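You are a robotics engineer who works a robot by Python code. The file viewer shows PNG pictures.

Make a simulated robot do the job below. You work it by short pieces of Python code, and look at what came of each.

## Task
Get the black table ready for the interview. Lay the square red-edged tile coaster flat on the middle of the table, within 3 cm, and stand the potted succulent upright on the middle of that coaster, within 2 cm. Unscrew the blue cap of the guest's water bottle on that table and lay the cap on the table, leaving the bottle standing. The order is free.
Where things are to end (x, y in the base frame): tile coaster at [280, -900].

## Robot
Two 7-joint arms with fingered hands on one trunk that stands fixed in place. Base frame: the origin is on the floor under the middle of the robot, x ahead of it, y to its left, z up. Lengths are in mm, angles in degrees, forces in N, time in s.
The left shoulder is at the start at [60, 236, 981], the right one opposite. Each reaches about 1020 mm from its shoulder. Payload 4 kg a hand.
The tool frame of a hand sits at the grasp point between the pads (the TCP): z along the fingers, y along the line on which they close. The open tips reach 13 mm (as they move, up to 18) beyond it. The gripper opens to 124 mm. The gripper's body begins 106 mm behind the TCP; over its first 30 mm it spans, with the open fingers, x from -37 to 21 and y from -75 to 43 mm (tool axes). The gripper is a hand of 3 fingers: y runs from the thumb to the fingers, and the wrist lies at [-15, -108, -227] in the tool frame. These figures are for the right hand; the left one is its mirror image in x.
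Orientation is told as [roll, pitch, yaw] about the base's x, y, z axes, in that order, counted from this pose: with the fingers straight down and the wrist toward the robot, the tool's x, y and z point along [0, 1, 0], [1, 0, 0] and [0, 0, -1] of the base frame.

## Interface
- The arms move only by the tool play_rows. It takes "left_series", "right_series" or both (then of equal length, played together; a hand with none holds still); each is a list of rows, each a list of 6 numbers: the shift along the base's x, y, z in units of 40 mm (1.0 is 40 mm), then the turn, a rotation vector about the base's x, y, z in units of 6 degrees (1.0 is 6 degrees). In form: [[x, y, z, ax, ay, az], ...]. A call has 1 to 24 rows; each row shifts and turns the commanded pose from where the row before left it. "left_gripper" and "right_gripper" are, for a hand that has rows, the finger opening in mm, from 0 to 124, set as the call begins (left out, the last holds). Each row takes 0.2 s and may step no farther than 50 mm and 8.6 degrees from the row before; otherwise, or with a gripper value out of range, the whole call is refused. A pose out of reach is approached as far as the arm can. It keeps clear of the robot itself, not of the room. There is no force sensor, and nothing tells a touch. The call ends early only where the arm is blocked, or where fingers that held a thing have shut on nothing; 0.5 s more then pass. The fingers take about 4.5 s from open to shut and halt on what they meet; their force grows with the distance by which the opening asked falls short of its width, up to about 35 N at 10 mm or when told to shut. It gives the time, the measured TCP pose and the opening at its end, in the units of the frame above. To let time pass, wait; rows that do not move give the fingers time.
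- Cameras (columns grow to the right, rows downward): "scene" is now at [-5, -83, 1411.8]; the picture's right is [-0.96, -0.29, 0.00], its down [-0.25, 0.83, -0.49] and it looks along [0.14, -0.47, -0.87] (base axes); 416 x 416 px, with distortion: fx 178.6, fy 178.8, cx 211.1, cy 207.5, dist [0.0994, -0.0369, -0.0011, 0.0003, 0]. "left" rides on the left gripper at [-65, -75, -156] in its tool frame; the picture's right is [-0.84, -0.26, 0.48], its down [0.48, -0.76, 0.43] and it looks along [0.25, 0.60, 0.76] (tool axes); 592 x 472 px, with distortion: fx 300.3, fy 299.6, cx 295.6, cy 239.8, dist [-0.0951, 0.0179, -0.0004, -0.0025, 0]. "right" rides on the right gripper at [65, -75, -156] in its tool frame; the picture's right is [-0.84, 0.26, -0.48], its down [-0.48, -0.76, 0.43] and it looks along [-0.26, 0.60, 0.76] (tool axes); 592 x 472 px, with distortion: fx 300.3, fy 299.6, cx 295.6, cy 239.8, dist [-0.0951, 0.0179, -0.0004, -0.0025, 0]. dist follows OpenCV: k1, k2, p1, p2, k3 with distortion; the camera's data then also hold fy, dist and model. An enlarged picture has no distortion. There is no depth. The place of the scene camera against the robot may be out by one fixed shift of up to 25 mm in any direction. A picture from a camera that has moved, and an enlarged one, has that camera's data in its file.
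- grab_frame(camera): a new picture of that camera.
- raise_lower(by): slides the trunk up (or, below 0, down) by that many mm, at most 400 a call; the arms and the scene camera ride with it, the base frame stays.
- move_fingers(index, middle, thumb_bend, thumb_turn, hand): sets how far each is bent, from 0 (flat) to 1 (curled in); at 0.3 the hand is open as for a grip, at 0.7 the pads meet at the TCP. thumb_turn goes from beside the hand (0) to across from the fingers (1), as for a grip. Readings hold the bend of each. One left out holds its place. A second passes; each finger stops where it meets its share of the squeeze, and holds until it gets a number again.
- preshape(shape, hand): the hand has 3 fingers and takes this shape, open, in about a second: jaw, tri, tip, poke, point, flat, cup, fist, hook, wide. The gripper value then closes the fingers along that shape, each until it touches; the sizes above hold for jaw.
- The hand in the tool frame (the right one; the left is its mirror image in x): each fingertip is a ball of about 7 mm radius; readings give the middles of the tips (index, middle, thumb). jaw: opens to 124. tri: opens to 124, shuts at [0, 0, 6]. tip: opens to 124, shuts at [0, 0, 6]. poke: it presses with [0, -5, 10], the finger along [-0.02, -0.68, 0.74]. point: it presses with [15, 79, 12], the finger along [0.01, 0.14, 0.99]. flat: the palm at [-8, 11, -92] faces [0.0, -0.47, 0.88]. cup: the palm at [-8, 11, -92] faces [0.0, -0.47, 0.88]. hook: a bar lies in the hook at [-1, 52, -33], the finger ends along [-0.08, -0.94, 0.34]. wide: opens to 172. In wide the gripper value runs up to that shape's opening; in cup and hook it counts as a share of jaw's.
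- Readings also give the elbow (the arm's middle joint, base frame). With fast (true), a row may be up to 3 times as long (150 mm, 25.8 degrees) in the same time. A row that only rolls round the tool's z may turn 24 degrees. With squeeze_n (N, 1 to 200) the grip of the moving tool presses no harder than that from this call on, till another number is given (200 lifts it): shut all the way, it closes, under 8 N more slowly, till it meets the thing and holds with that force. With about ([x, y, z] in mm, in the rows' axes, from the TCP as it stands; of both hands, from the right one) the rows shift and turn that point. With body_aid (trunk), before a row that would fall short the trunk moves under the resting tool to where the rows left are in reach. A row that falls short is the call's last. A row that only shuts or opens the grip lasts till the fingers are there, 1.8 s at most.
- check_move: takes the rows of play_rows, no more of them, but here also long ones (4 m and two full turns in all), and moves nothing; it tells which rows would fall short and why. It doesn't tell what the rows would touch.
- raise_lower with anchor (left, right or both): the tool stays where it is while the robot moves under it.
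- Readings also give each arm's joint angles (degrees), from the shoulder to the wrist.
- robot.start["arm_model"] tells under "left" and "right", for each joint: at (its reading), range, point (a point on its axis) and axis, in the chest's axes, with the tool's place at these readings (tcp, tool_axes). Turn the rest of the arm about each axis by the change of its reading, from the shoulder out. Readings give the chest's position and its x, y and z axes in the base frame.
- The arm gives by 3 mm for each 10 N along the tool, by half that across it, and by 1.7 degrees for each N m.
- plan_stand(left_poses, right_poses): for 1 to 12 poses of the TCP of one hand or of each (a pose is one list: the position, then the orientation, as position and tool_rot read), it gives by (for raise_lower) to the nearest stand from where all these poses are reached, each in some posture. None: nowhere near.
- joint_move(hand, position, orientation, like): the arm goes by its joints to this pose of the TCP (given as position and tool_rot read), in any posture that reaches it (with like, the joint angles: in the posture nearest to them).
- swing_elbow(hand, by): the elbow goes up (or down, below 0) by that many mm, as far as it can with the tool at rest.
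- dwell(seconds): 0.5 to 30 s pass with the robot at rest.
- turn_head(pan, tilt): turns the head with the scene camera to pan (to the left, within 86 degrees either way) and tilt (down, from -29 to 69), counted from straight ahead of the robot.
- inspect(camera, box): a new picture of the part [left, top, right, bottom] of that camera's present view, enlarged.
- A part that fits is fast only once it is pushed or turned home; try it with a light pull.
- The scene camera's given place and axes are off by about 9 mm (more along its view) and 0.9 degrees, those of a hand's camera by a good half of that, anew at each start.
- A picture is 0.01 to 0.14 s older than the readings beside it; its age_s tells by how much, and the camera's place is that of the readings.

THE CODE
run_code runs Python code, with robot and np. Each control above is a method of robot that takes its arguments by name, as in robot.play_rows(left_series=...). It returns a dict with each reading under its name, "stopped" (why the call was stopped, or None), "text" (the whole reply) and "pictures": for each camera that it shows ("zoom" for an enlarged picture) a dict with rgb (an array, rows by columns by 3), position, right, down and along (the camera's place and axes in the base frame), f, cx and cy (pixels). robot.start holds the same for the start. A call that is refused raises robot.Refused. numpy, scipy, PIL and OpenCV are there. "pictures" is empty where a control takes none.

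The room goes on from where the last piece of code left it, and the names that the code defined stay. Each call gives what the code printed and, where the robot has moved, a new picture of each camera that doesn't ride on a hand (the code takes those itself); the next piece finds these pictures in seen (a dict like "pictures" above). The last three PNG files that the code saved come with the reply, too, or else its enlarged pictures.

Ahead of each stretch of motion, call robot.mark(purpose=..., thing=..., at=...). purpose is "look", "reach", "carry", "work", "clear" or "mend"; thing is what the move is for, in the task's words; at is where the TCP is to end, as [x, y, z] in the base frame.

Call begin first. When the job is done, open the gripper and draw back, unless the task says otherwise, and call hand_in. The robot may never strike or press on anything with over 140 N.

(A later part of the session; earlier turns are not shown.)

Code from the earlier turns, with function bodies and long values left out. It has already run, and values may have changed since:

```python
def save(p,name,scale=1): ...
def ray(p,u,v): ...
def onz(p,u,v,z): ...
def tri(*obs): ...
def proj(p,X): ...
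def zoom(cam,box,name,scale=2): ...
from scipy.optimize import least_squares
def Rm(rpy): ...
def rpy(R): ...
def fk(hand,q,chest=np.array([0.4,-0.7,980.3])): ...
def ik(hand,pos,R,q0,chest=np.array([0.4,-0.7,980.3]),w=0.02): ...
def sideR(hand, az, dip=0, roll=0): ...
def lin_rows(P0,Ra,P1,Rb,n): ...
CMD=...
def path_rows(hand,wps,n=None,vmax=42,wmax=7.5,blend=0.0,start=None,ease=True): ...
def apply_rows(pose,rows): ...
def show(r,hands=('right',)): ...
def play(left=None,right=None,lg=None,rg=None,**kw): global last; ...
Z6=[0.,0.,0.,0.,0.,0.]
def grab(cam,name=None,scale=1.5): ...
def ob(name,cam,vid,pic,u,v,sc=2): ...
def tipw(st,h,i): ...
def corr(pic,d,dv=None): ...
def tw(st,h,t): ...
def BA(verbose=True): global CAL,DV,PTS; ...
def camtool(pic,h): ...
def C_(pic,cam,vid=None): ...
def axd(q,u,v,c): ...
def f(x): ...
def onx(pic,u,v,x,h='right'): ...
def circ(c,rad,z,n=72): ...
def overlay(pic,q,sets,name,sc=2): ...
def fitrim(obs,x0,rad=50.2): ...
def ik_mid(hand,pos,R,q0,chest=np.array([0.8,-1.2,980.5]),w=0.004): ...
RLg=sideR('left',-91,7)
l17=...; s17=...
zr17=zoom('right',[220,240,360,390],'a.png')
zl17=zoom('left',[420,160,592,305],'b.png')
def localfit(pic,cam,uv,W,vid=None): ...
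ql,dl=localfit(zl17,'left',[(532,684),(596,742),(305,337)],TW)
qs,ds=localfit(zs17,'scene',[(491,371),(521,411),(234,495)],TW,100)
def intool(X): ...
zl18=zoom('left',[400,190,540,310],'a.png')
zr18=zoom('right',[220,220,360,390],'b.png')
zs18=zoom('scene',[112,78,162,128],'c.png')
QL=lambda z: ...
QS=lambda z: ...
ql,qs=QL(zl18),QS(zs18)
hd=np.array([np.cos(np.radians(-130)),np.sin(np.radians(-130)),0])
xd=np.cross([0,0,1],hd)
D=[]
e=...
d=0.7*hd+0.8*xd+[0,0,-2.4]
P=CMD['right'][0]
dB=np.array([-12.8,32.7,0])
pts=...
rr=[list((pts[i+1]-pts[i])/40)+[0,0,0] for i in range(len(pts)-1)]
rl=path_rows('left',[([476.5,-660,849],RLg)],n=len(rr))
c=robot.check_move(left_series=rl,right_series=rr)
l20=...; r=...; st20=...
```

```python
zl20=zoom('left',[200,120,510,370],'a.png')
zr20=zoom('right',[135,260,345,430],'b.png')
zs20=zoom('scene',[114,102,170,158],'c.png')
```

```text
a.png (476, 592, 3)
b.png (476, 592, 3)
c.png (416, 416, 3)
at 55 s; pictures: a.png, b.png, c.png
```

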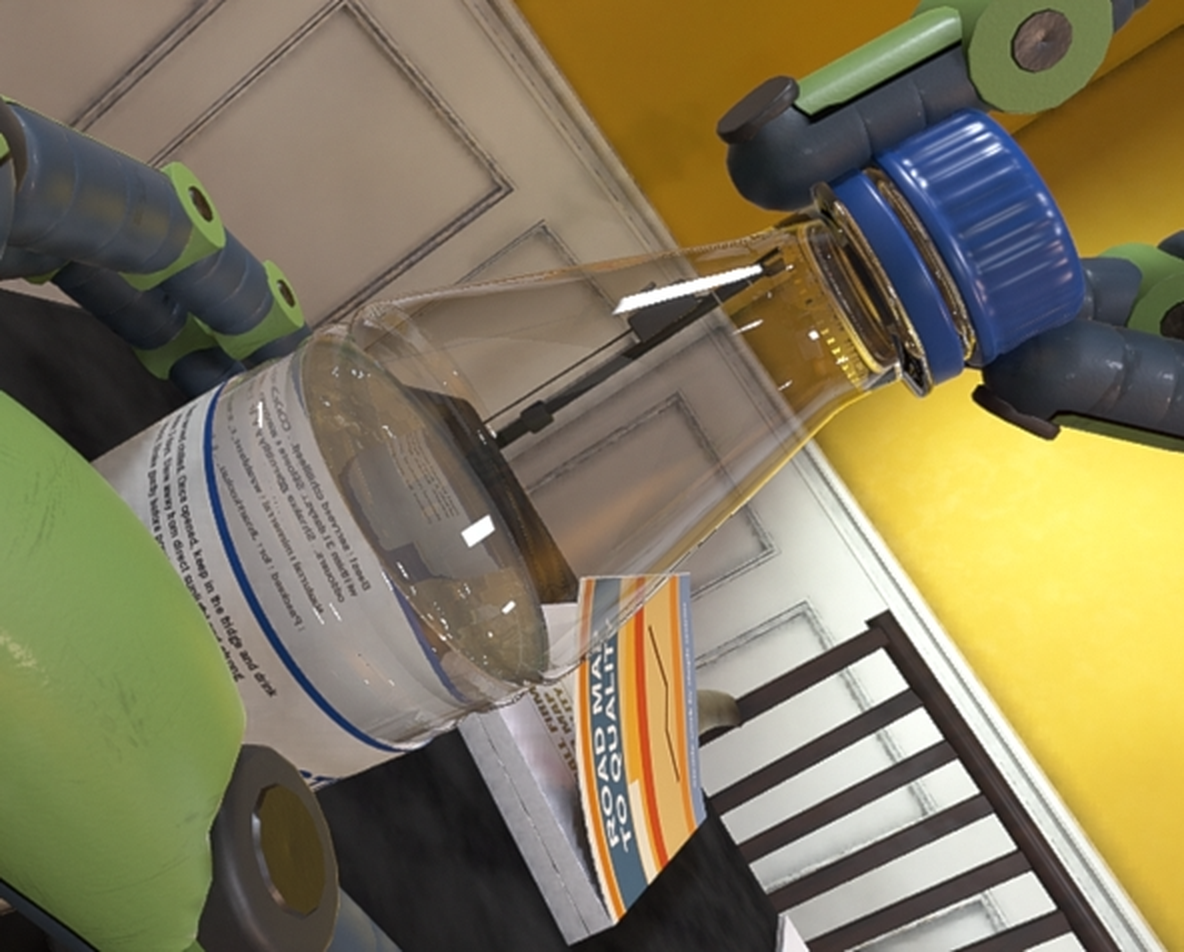

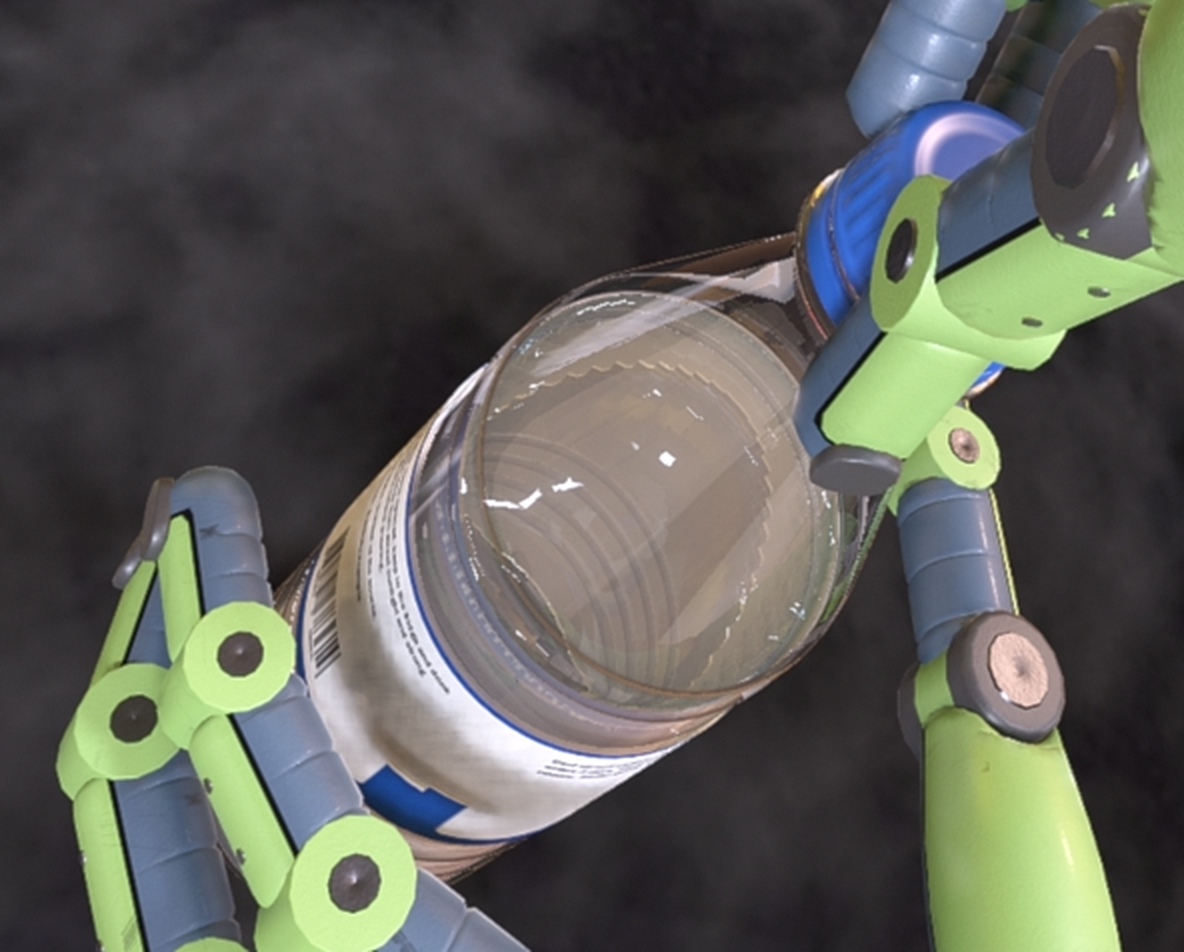

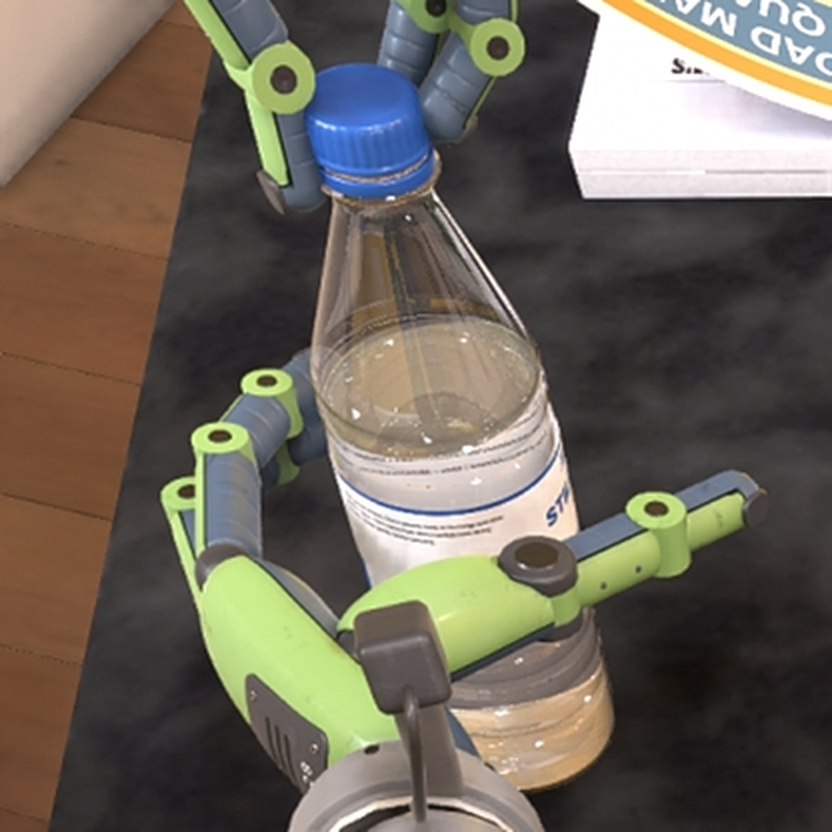

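```python
def fitaxis(sil,x0=[485,-650,0,0]):
    # sil: (q, [(u,v)], radius); axis through (x,y,850), slopes
    def f(x):
        a=np.array([x[2],x[3],1.]);a/=np.linalg.norm(a);c=np.array([x[0],x[1],850.]);out=[]
        for q,pts,rad in sil:
            for u,v in pts:
                o,d=ray(q,u/2,v/2);n=np.cross(d,a);n/=np.linalg.norm(n);out.append(abs((o-c)@n)-rad)
        return out
    rr=least_squares(f,x0);x=rr.x;print('at850',x[:2].round(1),'lean deg',np.degrees(x[2:]).round(1),'foot',(x[:2]-100*x[2:]).round(1),'cap',(x[:2]+110*x[2:]).round(1),rr.fun.round(1));return x
ql,qs,qr=QL(zl20),QS(zs20),C_(zr20,'right')
AX=fitaxis([(ql,[(100,457),(215,386),(340,779),(400,752)],32.6),(ql,[(940,122),(1040,333)],15.2),(qr,[(440,405),(360,497),(650,765),(560,820)],32.6),(qs,[(345,515),(362,565),(569,465),(580,520)],32.6),(qs,[(312,145),(421,110)],15.2),(qs,[(608,685)],32.6),(QL(l20),[(390,733)],32.6)])
print(tri((ql,1036/2,196/2),(qs,361/2,94/2)))
Pl,Rl=camtool(l20,'left');print(Pl,rpy(Rl),Rl.T@(np.r_[AX[:2],850]-Pl))
print([proj(qr,Pl+Rl@t)*2 for t in np.array(st20['left_fingertips'])],[proj(qs,Pl+Rl@t)*2 for t in np.array(st20['left_fingertips'])])
print('before:');fitaxis([(QS(s17),[(358,640),(380,690),(503,600),(518,655),(546,752),(412,768)],32.6),(QS(s17),[(298,365),(378,345)],15.2),(QL(l17),[(640,598),(680,574),(690,724),(735,702)],32.6),(QL(zl17),[(160,570),(290,755)],15.2),(C_(zr17,'right'),[(110,503),(40,565),(230,888),(160,901)],32.6)],[497,-680,0,0])
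```

```text
at850 [ 488.8 -641.8] lean deg [-4.7 -3.6] foot [ 497.1 -635.5] cap [ 479.7 -648.8] [-1.1 -0.7  0.3 -0.1 -1.  -0.1  0.1 -0.3  0.3 -0.1  0.7 -0.   0.6  0.6  0.3 -1.5 -1.  -0.4]
(array([ 477.6, -646.8,  968.6]), [0.2, 0.2])
[ 474.46895025 -657.73487088  850.95164906] [-83.16181037   0.10436395  -0.99999953] [  2.84042785  14.04118196 -15.90841041]
[array([[205.52964917, 504.73652801]]), array([[183.4539211 , 551.08326199]]), array([[920.5182409 , 330.99279794]])] [array([[320.93455922, 365.95633398]]), array([[338.1077399 , 417.64111445]]), array([[734.27956161, 496.19249543]])]
before:
at850 [ 496.9 -680.1] lean deg [ 0.2 -0.1] foot [ 496.5 -680. ] cap [ 497.2 -680.2] [-0.2 -1.1 -0.2 -1.1 -2.1 -1.6  0.2  0.5 -0.2  0.2  0.3 -0.1  0.3 -0.2 -0.4 -0.6 -0.4 -0.7]
at 55 s; pictures: none, as the robot has not moved
```

```python
rr=path_rows('right',[(CMD['right'][0]+[18,12,-0.8],None)],n=5)
rl=path_rows('left',[(CMD['left'][0]+[13,10,0],None)],n=5)
robot.mark(purpose='carry',thing='water bottle',at=[505,-634,959])
r=play(left=rl,right=rr,lg=106);st21=r
zl21=zoom('left',[200,120,510,370],'a.png')
zr21=zoom('right',[135,260,345,430],'b.png')
zs21=zoom('scene',[114,102,170,158],'c.png')
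l21=grab('left')
```

```text
t 56.2 stopped None chest [2.3, -2.8, 982.3]
left [489.0, -647.2, 850.1] [-83.0, 0.2, -1.0] open 99.6 cmd [ 489.5 -650.   849. ] [-83.   0.  -1.]
  tips [[-8.6, 60.1, 4.2], [8.9, 60.1, 4.2], [-0.3, -62.4, 4.4]] bend [0.36, 0.36, 0.4, 0.98] q [-58.4, 94.5, 5.0, 46.4, 16.6, -31.1, 57.0] elbow [263.9, -105.0, 1031.5]
right [506.9, -635.0, 959.6] [-0.2, -10.5, -129.9] open 26.3 cmd [ 505.2 -633.9  959. ] [   0.  -10. -130.]
  tips [[7.8, 20.7, 4.7], [-9.9, 24.0, 6.6], [-1.0, -18.6, 7.9]] bend [0.61, 0.59, 0.62, 1.0] q [-25.6, 61.0, -96.4, 84.6, 4.6, 66.8, 81.6] elbow [391.1, -193.4, 1206.7]
a.png (476, 592, 3)
b.png (476, 592, 3)
c.png (416, 416, 3)
at 56 s; pictures: scene, a.png, b.png, c.png
```

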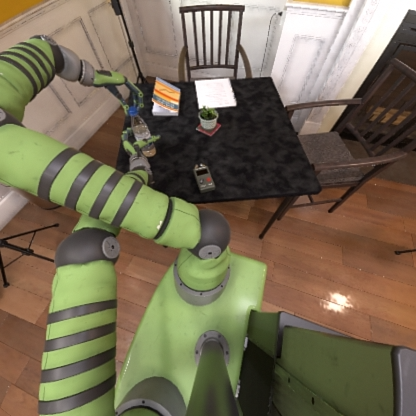

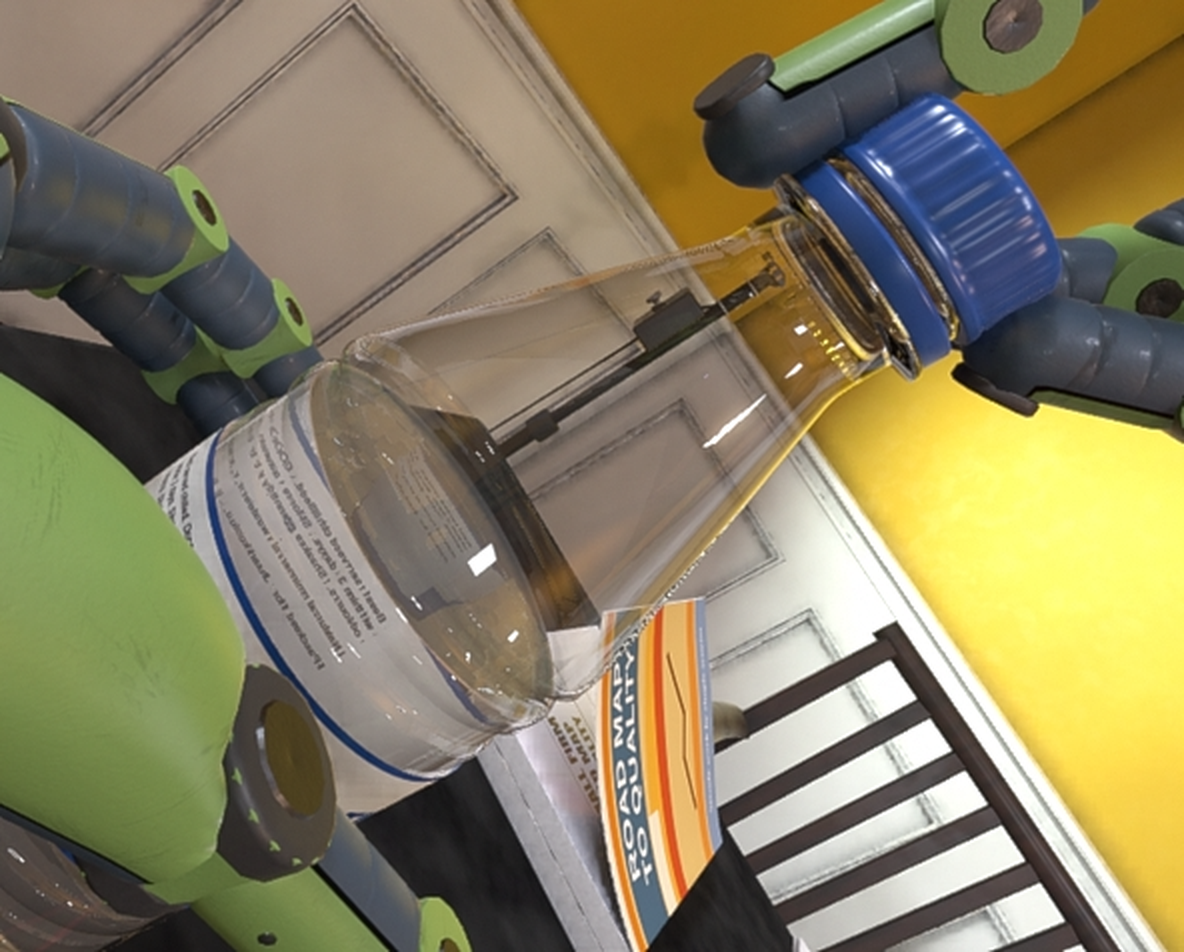

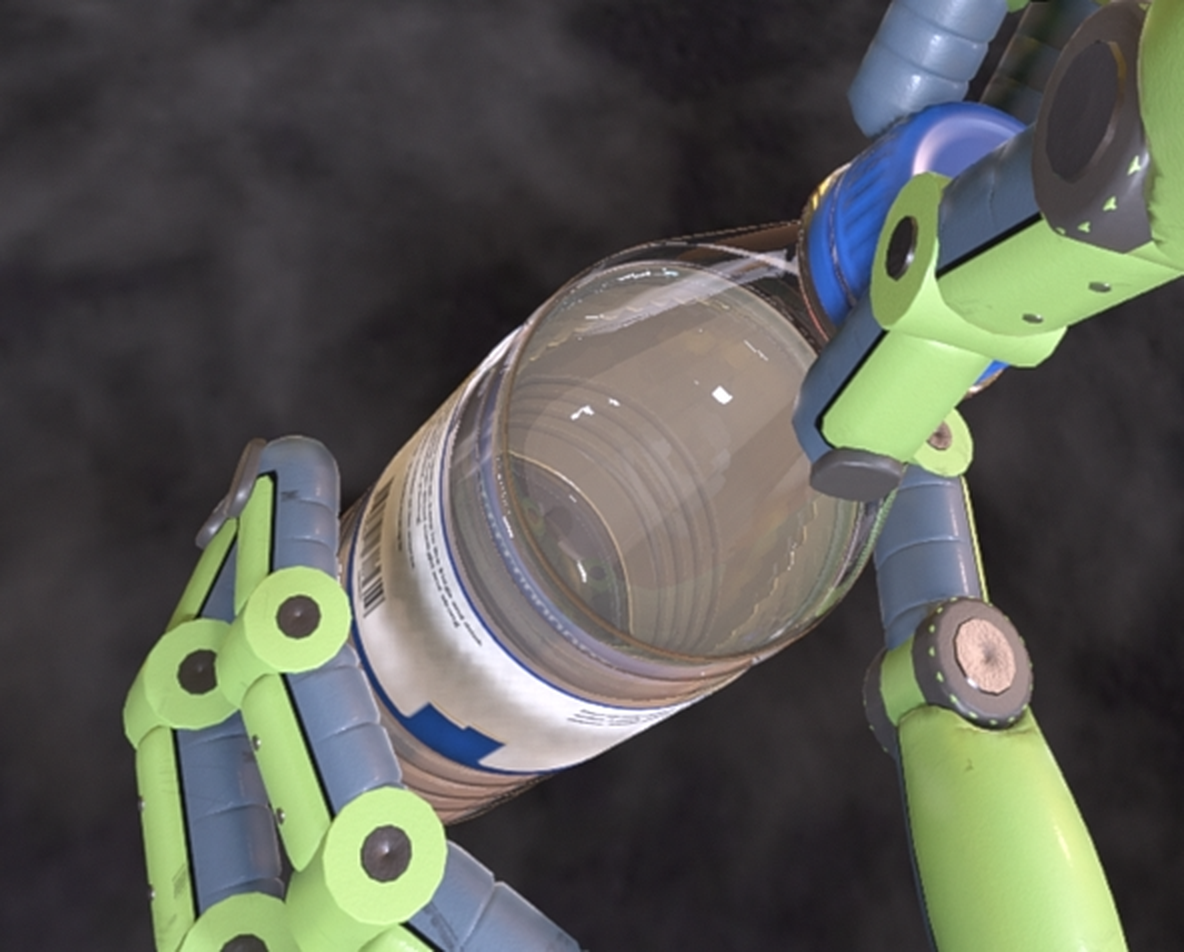

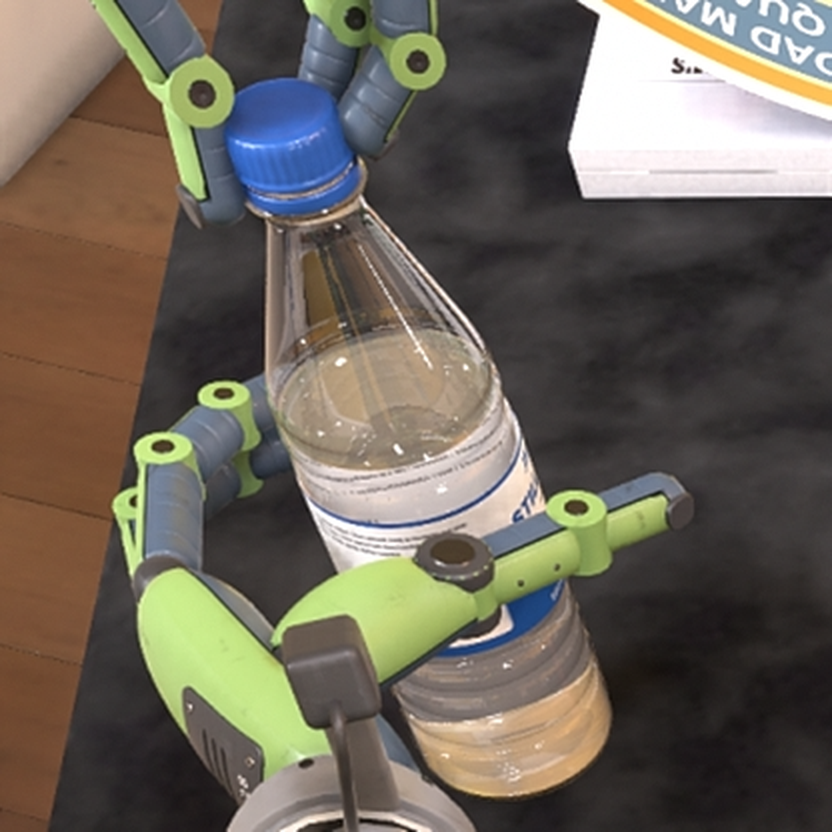

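```python
ql,qs,qr=QL(zl21),QS(zs21),C_(zr21,'right')
AX=fitaxis([(ql,[(150,481),(210,435),(365,815),(430,781)],32.6),(ql,[(895,112),(1020,310)],15.2),(qr,[(480,364),(400,452),(670,717),(580,763)],32.6),(qs,[(308,505),(332,553),(522,438),(545,505)],32.6),(qs,[(235,165),(345,125)],15.2),(qs,[(604,685),(407,738)],32.3)])
Pl,Rl=camtool(l21,'left');bt=Rl.T@(np.r_[AX[:2],850]-Pl);print(bt)
print(tri((ql,1005/2,177/2),(qs,283/2,112/2)))
if np.degrees(np.hypot(*AX[2:]))<1.5 and abs(bt[1]-8)<4:
    robot.mark(purpose='reach',thing='water bottle',at=[489,-648,850])
    r=play(left=[Z6],lg=55);st22=r
    show(r)
    zl22=zoom('left',[200,120,510,370],'a.png')
    zr22=zoom('right',[135,260,345,430],'b.png')
    zs22=zoom('scene',[114,102,170,158],'c.png')
```

```text
at850 [ 498.  -636.9] lean deg [ 0.1 -0.6] foot [ 497.9 -635.9] cap [ 498.1 -637.9] [ 0.1  0.4 -0.7 -0.6 -0.4 -0.2 -0.4 -0.5  0.1 -0.4 -0.3 -1.3  0.1  0.2 -0.  -0.2 -0.   0.2]
[  1.15689486   8.46771376 -10.23332734]
(array([ 496.2, -636.3,  966.3]), [0.9, 0.9])
t 58.0 stopped None chest [2.3, -2.8, 982.4]
left [490.0, -648.0, 850.5] [-83.2, 0.1, -0.8] open 78.5 cmd [ 489.5 -650.   849. ] [-83.   0.  -1.]
  tips [[-8.4, 38.1, 4.8], [8.3, 41.3, 5.4], [-0.1, -36.4, 9.8]] bend [0.5, 0.49, 0.4, 1.0] q [-58.5, 94.5, 4.9, 46.3, 17.0, -31.1, 56.8] elbow [261.6, -105.9, 1028.1]
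t 58.0 stopped None chest [2.3, -2.8, 982.4]
right [506.9, -634.7, 959.3] [-0.1, -10.4, -130.0] open 27.9 cmd [ 505.2 -633.9  959. ] [   0.  -10. -130.]
  tips [[7.7, 19.5, 4.5], [-9.9, 24.0, 6.6], [0.0, -16.9, 9.5]] bend [0.62, 0.59, 0.61, 1.0] q [-25.6, 61.0, -96.3, 84.6, 4.6, 66.8, 81.7] elbow [391.2, -195.5, 1205.9]
a.png (476, 592, 3)
b.png (476, 592, 3)
c.png (416, 416, 3)
at 58 s; pictures: scene, a.png, b.png, c.png
```

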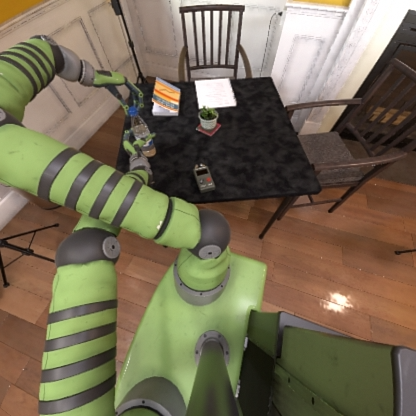

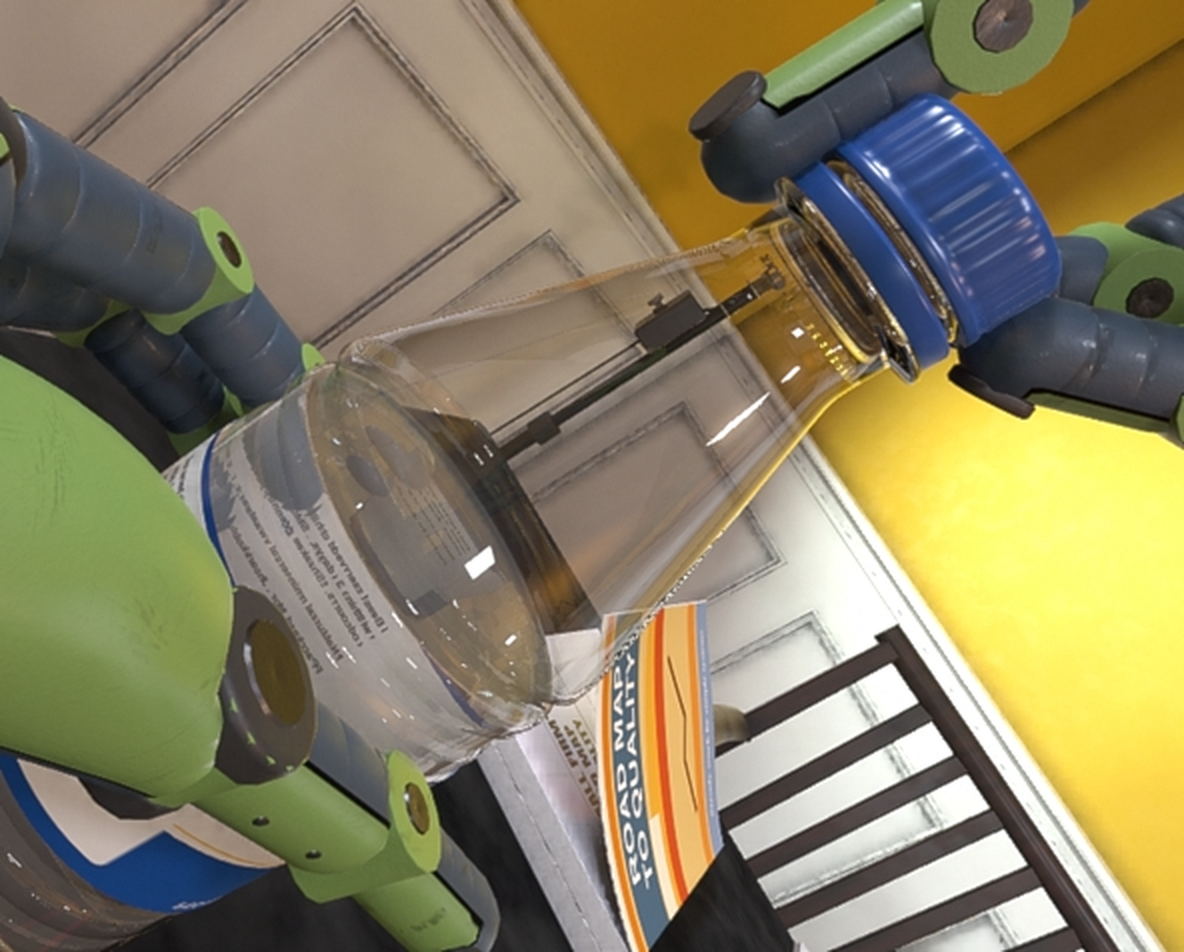

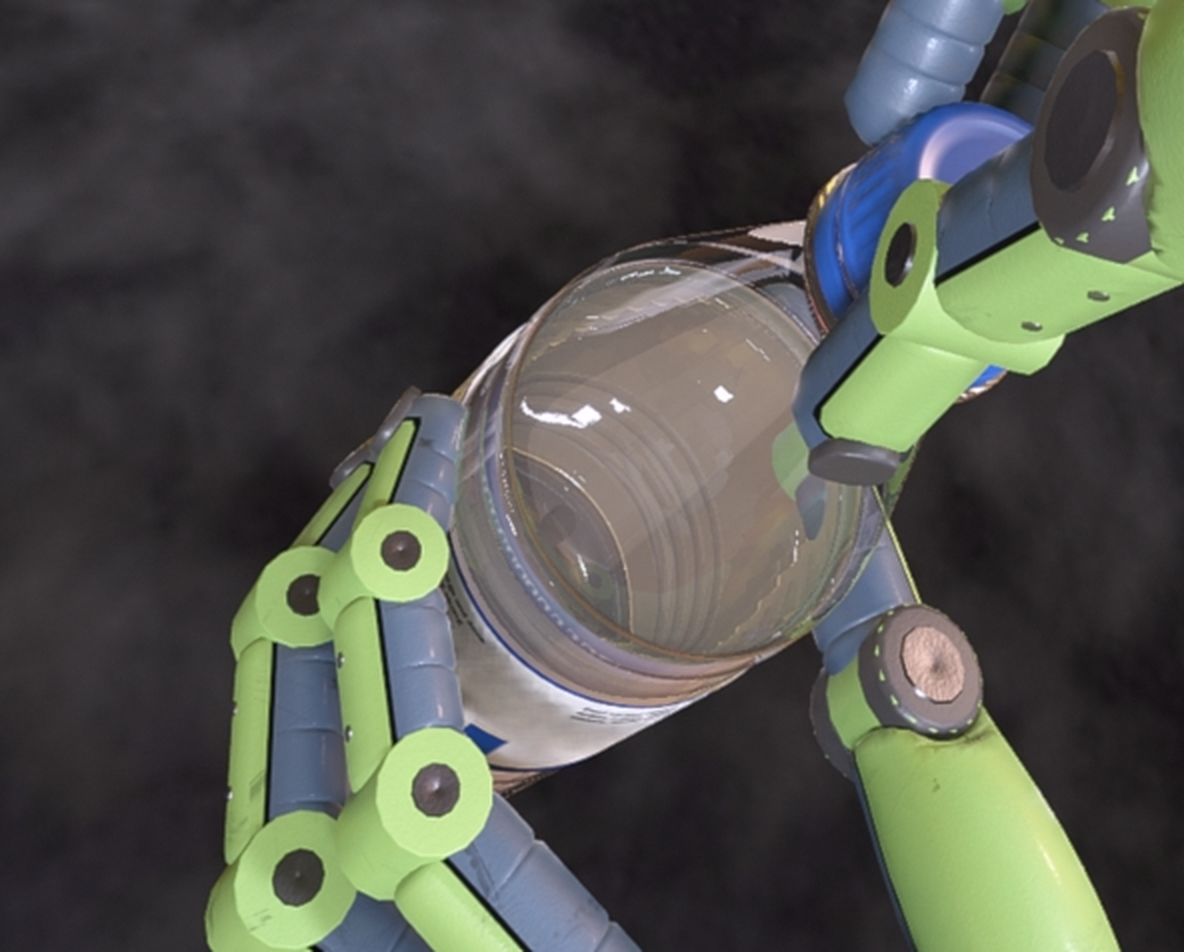

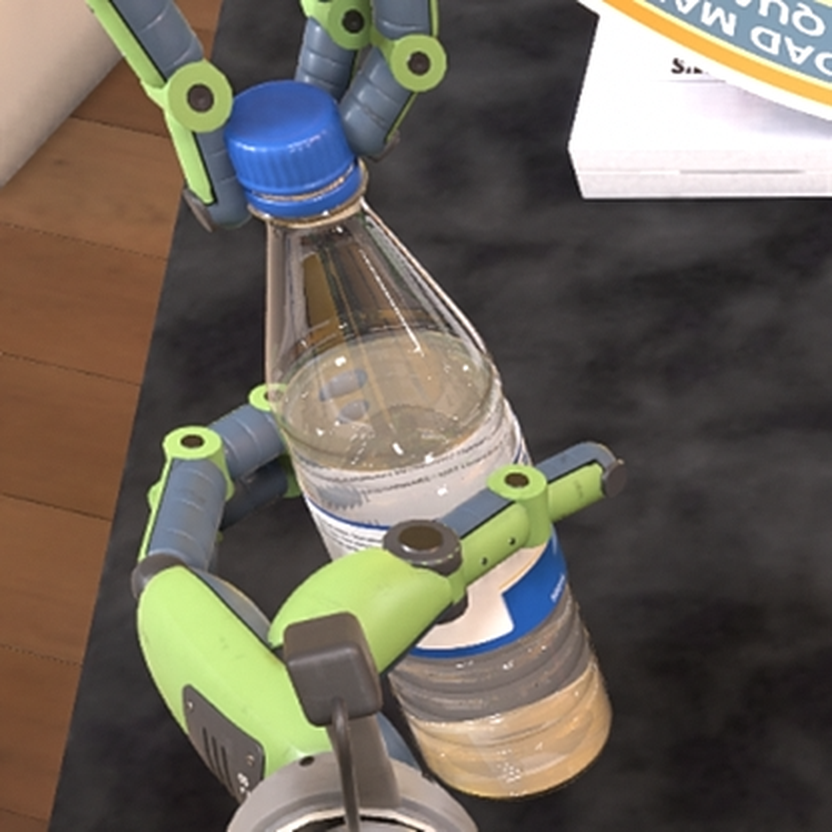

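```python
Pr,Rr=camtool(zr22,'right');Pm=(Pr+np.array(st22['right_position']))/2
capc=np.array([497.2,-637.1,Pm[2]])
def HX(Y):
    h=np.array([np.cos(np.radians(Y)),np.sin(np.radians(Y)),0]);return h,np.cross([0,0,1],h)
h,x=HX(-130);print(Pr,(capc-Pm)@h,(capc-Pm)@x)
AXC=np.array([496.6,-637.3,0])  # cap axis in commanded coordinates
def turn_rows(Y1,n,h1,x1,dz,pitch=-10,nb=5,ease=(0.4,0.8)):
    P,R=CMD['right'];Y0=rpy(R)[2];h,x=HX(Y0);h0,x0=(AXC-P)@h,(AXC-P)@x
    w=np.ones(n)
    for i,f in enumerate(ease): w[i]=f;w[-1-i]=f
    ss=np.cumsum(w)/w.sum();rows=[];z0=P[2]
    for i,t in enumerate(ss):
        b=min(1,(i+1)/nb);Y=Y0+(Y1-Y0)*t;h,x=HX(Y)
        Pn=AXC-h*(h0+(h1-h0)*b)-x*(x0+(x1-x0)*b);Pn[2]=z0+dz*t;Rn=Rm([0,pitch,Y])
        rows+=lin_rows(P,R,Pn,Rn,1);P,R=Pn,Rn
    return rows
print(robot.check_move(right_series=turn_rows(110,24,6,-1,2,ease=()))['text'])
rows=turn_rows(-85,8,6,-1,0.5)
robot.mark(purpose='work',thing='blue cap of the water bottle',at=[496,-631,960])
r=play(right=rows);st23=r;show(r,('left',))
zl23=zoom('left',[200,120,510,370],'a.png')
zr23=zoom('right',[135,260,345,430],'b.png')
zs23=zoom('scene',[114,102,170,158],'c.png')
```

```text
[ 506.31894913 -634.29420289  960.29674178] 8.042229638296948 -5.534964764003847
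right hand would fall short: row 23, 24 (row 23: joint 3, 6 at its end (1 is at the shoulder); short by 2.0 mm and 5.0 degrees; the last pose is in reach with the trunk moved by 100.0 mm; with body_aid the robot looks for a place from which the rows are in reach)
right fingertips at the last pose, as now bent (base frame): [[484.0, -627.0, 960.0], [499.0, -617.0, 959.0], [503.0, -657.0, 950.0]]
t 60.2 stopped None chest [1.8, -2.6, 982.4]
right [501.1, -630.9, 960.8] [0.1, -10.0, -84.9] open 26.2 cmd [ 497.1 -631.2  959.5] [ -0. -10. -85.]
  tips [[7.9, 18.0, 4.2], [-7.9, 22.9, 5.2], [0.5, -17.3, 8.2]] bend [0.63, 0.59, 0.62, 1.0] q [-42.1, 44.4, -96.6, 108.2, -6.6, 24.4, 55.1] elbow [291.6, -188.6, 1303.9]
t 60.2 stopped None chest [1.8, -2.6, 982.4]
left [487.5, -647.6, 851.6] [-83.2, -0.7, -0.8] open 75.4 cmd [ 489.5 -650.   849. ] [-83.   0.  -1.]
  tips [[-8.3, 35.5, 4.4], [8.6, 38.5, 5.4], [0.9, -42.2, 8.8]] bend [0.51, 0.5, 0.41, 1.0] q [-58.7, 94.5, 4.8, 46.6, 16.7, -32.1, 56.7] elbow [260.1, -103.1, 1029.6]
a.png (476, 592, 3)
b.png (476, 592, 3)
c.png (416, 416, 3)
at 60 s; pictures: scene, a.png, b.png, c.png
```

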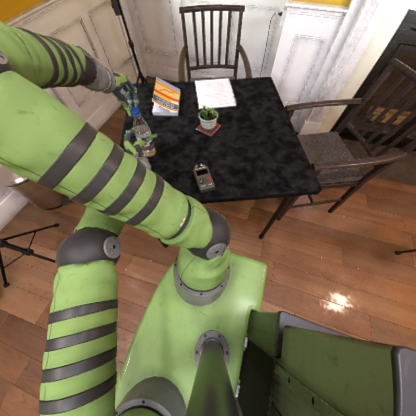

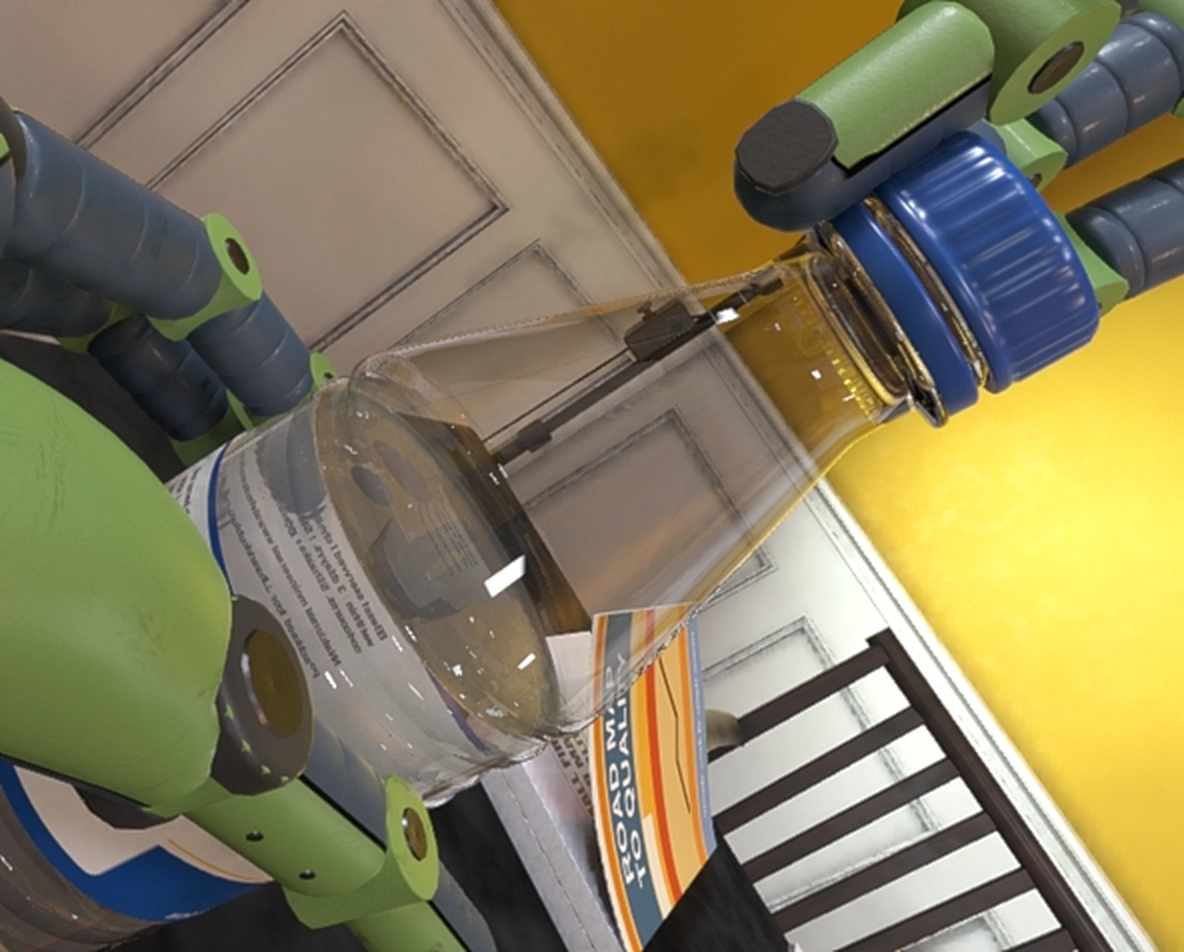

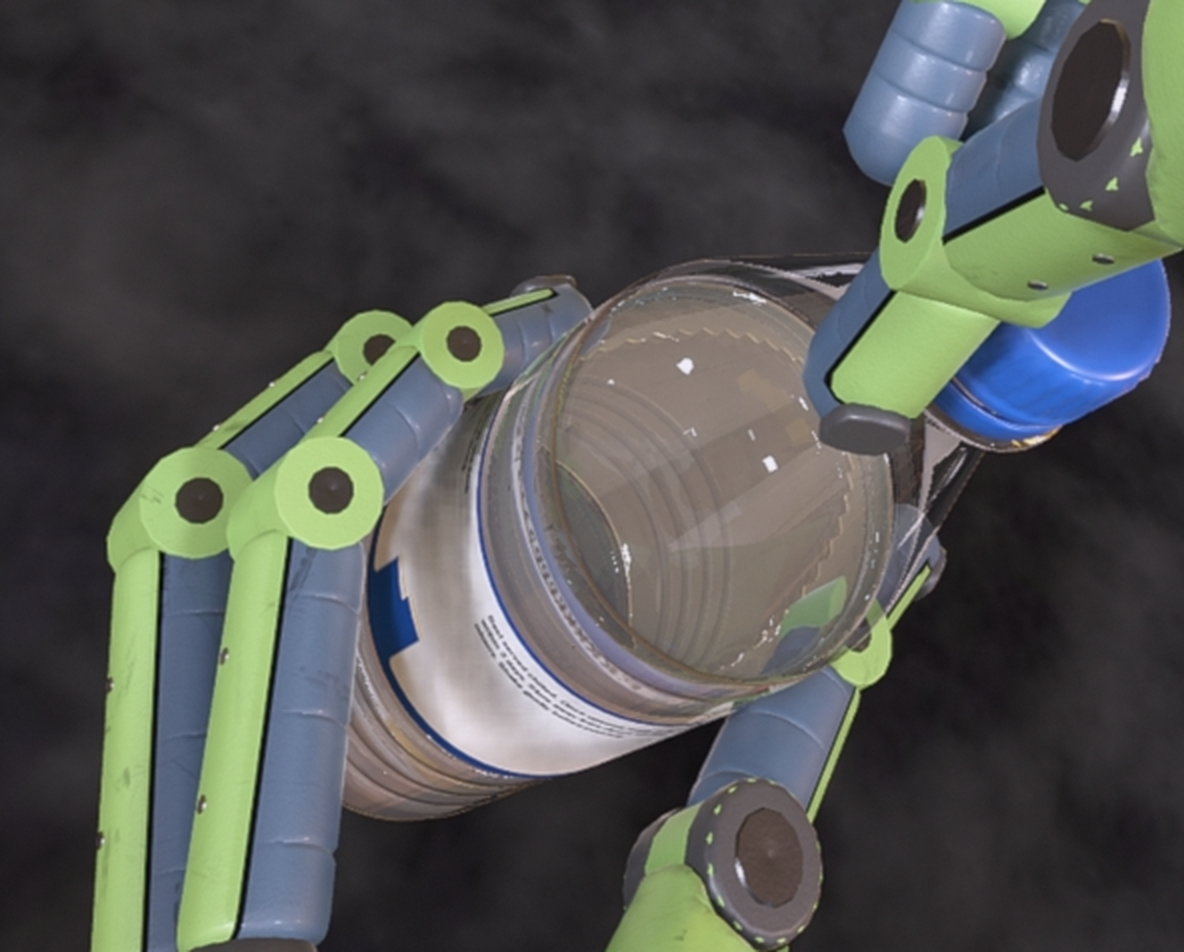

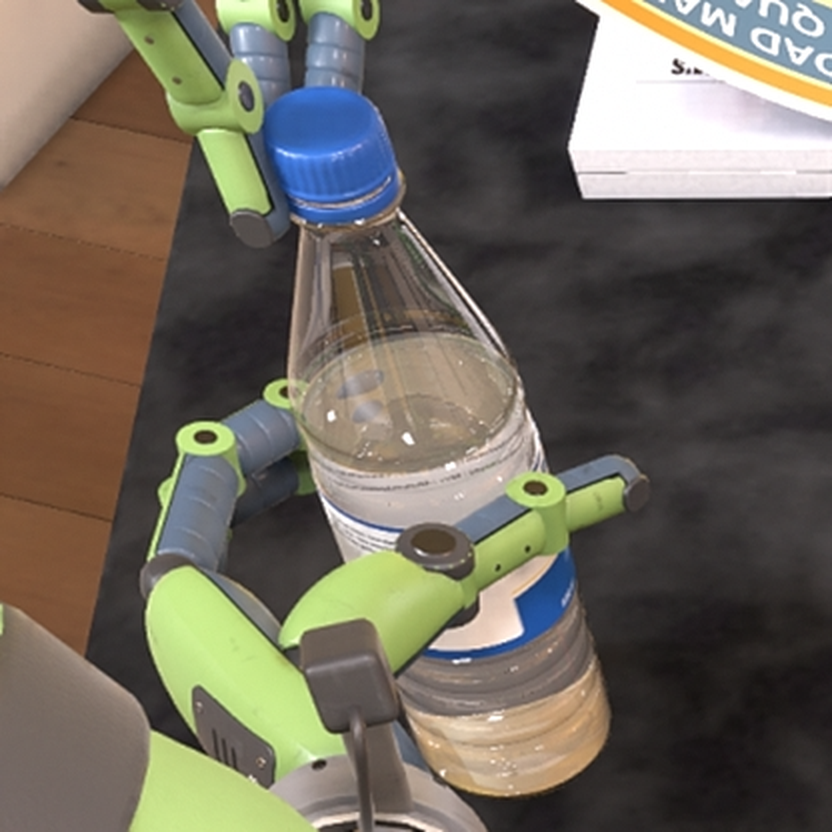

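```python
P,R=CMD['right']
a=[[0.8/40,0,0,0,0,0],[0.8/40,0,0,0,0,0],[0,0,1/40,0,0,0],[0,0,4/40,0,0,0],[0,0,9/40,0,0,0]]
for Y in (-180,-170,-160,-150):
    h,x=HX(Y)
    b=path_rows('right',[([496,-632,988],Rm([0,-6,-100])),(AXC-3*h+[-1,0,988],Rm([0,0,Y]))],start=apply_rows(CMD['right'],a),wmax=8.3)
    c=robot.check_move(right_series=a+b+[[0,0,-22/40,0,0,0]]+[[0,0,0,0,0,(90-Y)/6/3]]*3);print(Y,len(a+b),c['text'].split('\n')[0])
```

```text
-180 19 every row is in reach
-170 18 every row is in reach
-160 16 every row is in reach
-150 15 every row is in reach
at 60 s; pictures: scene
```

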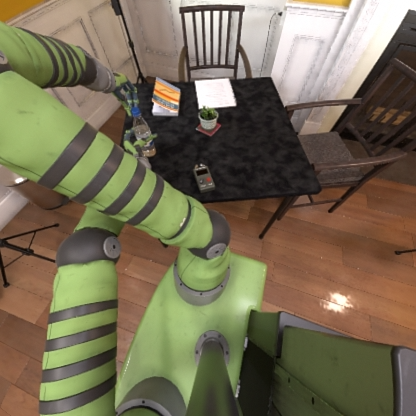

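```python
Y=-180;h,x=HX(Y)
b=path_rows('right',[([496,-632,986],Rm([0,-6,-100])),(AXC-3*h+[-1,0,986],Rm([0,0,Y+0.01]))],start=apply_rows(CMD['right'],a),wmax=8.3)
robot.mark(purpose='mend',thing='blue cap of the water bottle',at=[499,-637,966])
r=play(right=a+b,rg=50);st24=r;show(r,('left',));print([l for l in r['text'].split('\n') if 'allow' in l])
zl24=zoom('left',[240,60,592,370],'a.png')
zr24=zoom('right',[135,240,365,430],'b.png')
zs24=zoom('scene',[104,88,176,160],'c.png')
```

```text
t 65.3 stopped None chest [2.3, -3.1, 982.4]
right [499.5, -638.1, 986.1] [0.2, -0.1, 180.0] open 50.2 cmd [ 498.6 -637.3  986. ] [   0.   -0. -180.]
  tips [[8.4, 32.2, 4.8], [-9.3, 32.2, 4.9], [1.0, -33.5, 6.9]] bend [0.54, 0.54, 0.54, 1.0] q [-6.5, 58.1, -95.1, 59.8, 19.8, 108.1, 112.8] elbow [396.1, -313.0, 1183.9]
t 65.3 stopped None chest [2.3, -3.1, 982.4]
left [488.3, -646.5, 850.7] [-83.0, 0.0, -0.9] open 76.1 cmd [ 489.5 -650.   849. ] [-83.   0.  -1.]
  tips [[-7.6, 36.8, 5.6], [8.9, 38.6, 6.0], [0.6, -40.2, 8.0]] bend [0.5, 0.49, 0.41, 1.0] q [-58.5, 94.3, 4.8, 46.7, 16.9, -31.2, 56.6] elbow [263.2, -107.0, 1030.4]
["right joints allow a turn about the tool's z of: [10.0, -280.0]"]
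a.png (476, 592, 3)
b.png (476, 592, 3)
c.png (416, 416, 3)
at 65 s; pictures: scene, a.png, b.png, c.png
```

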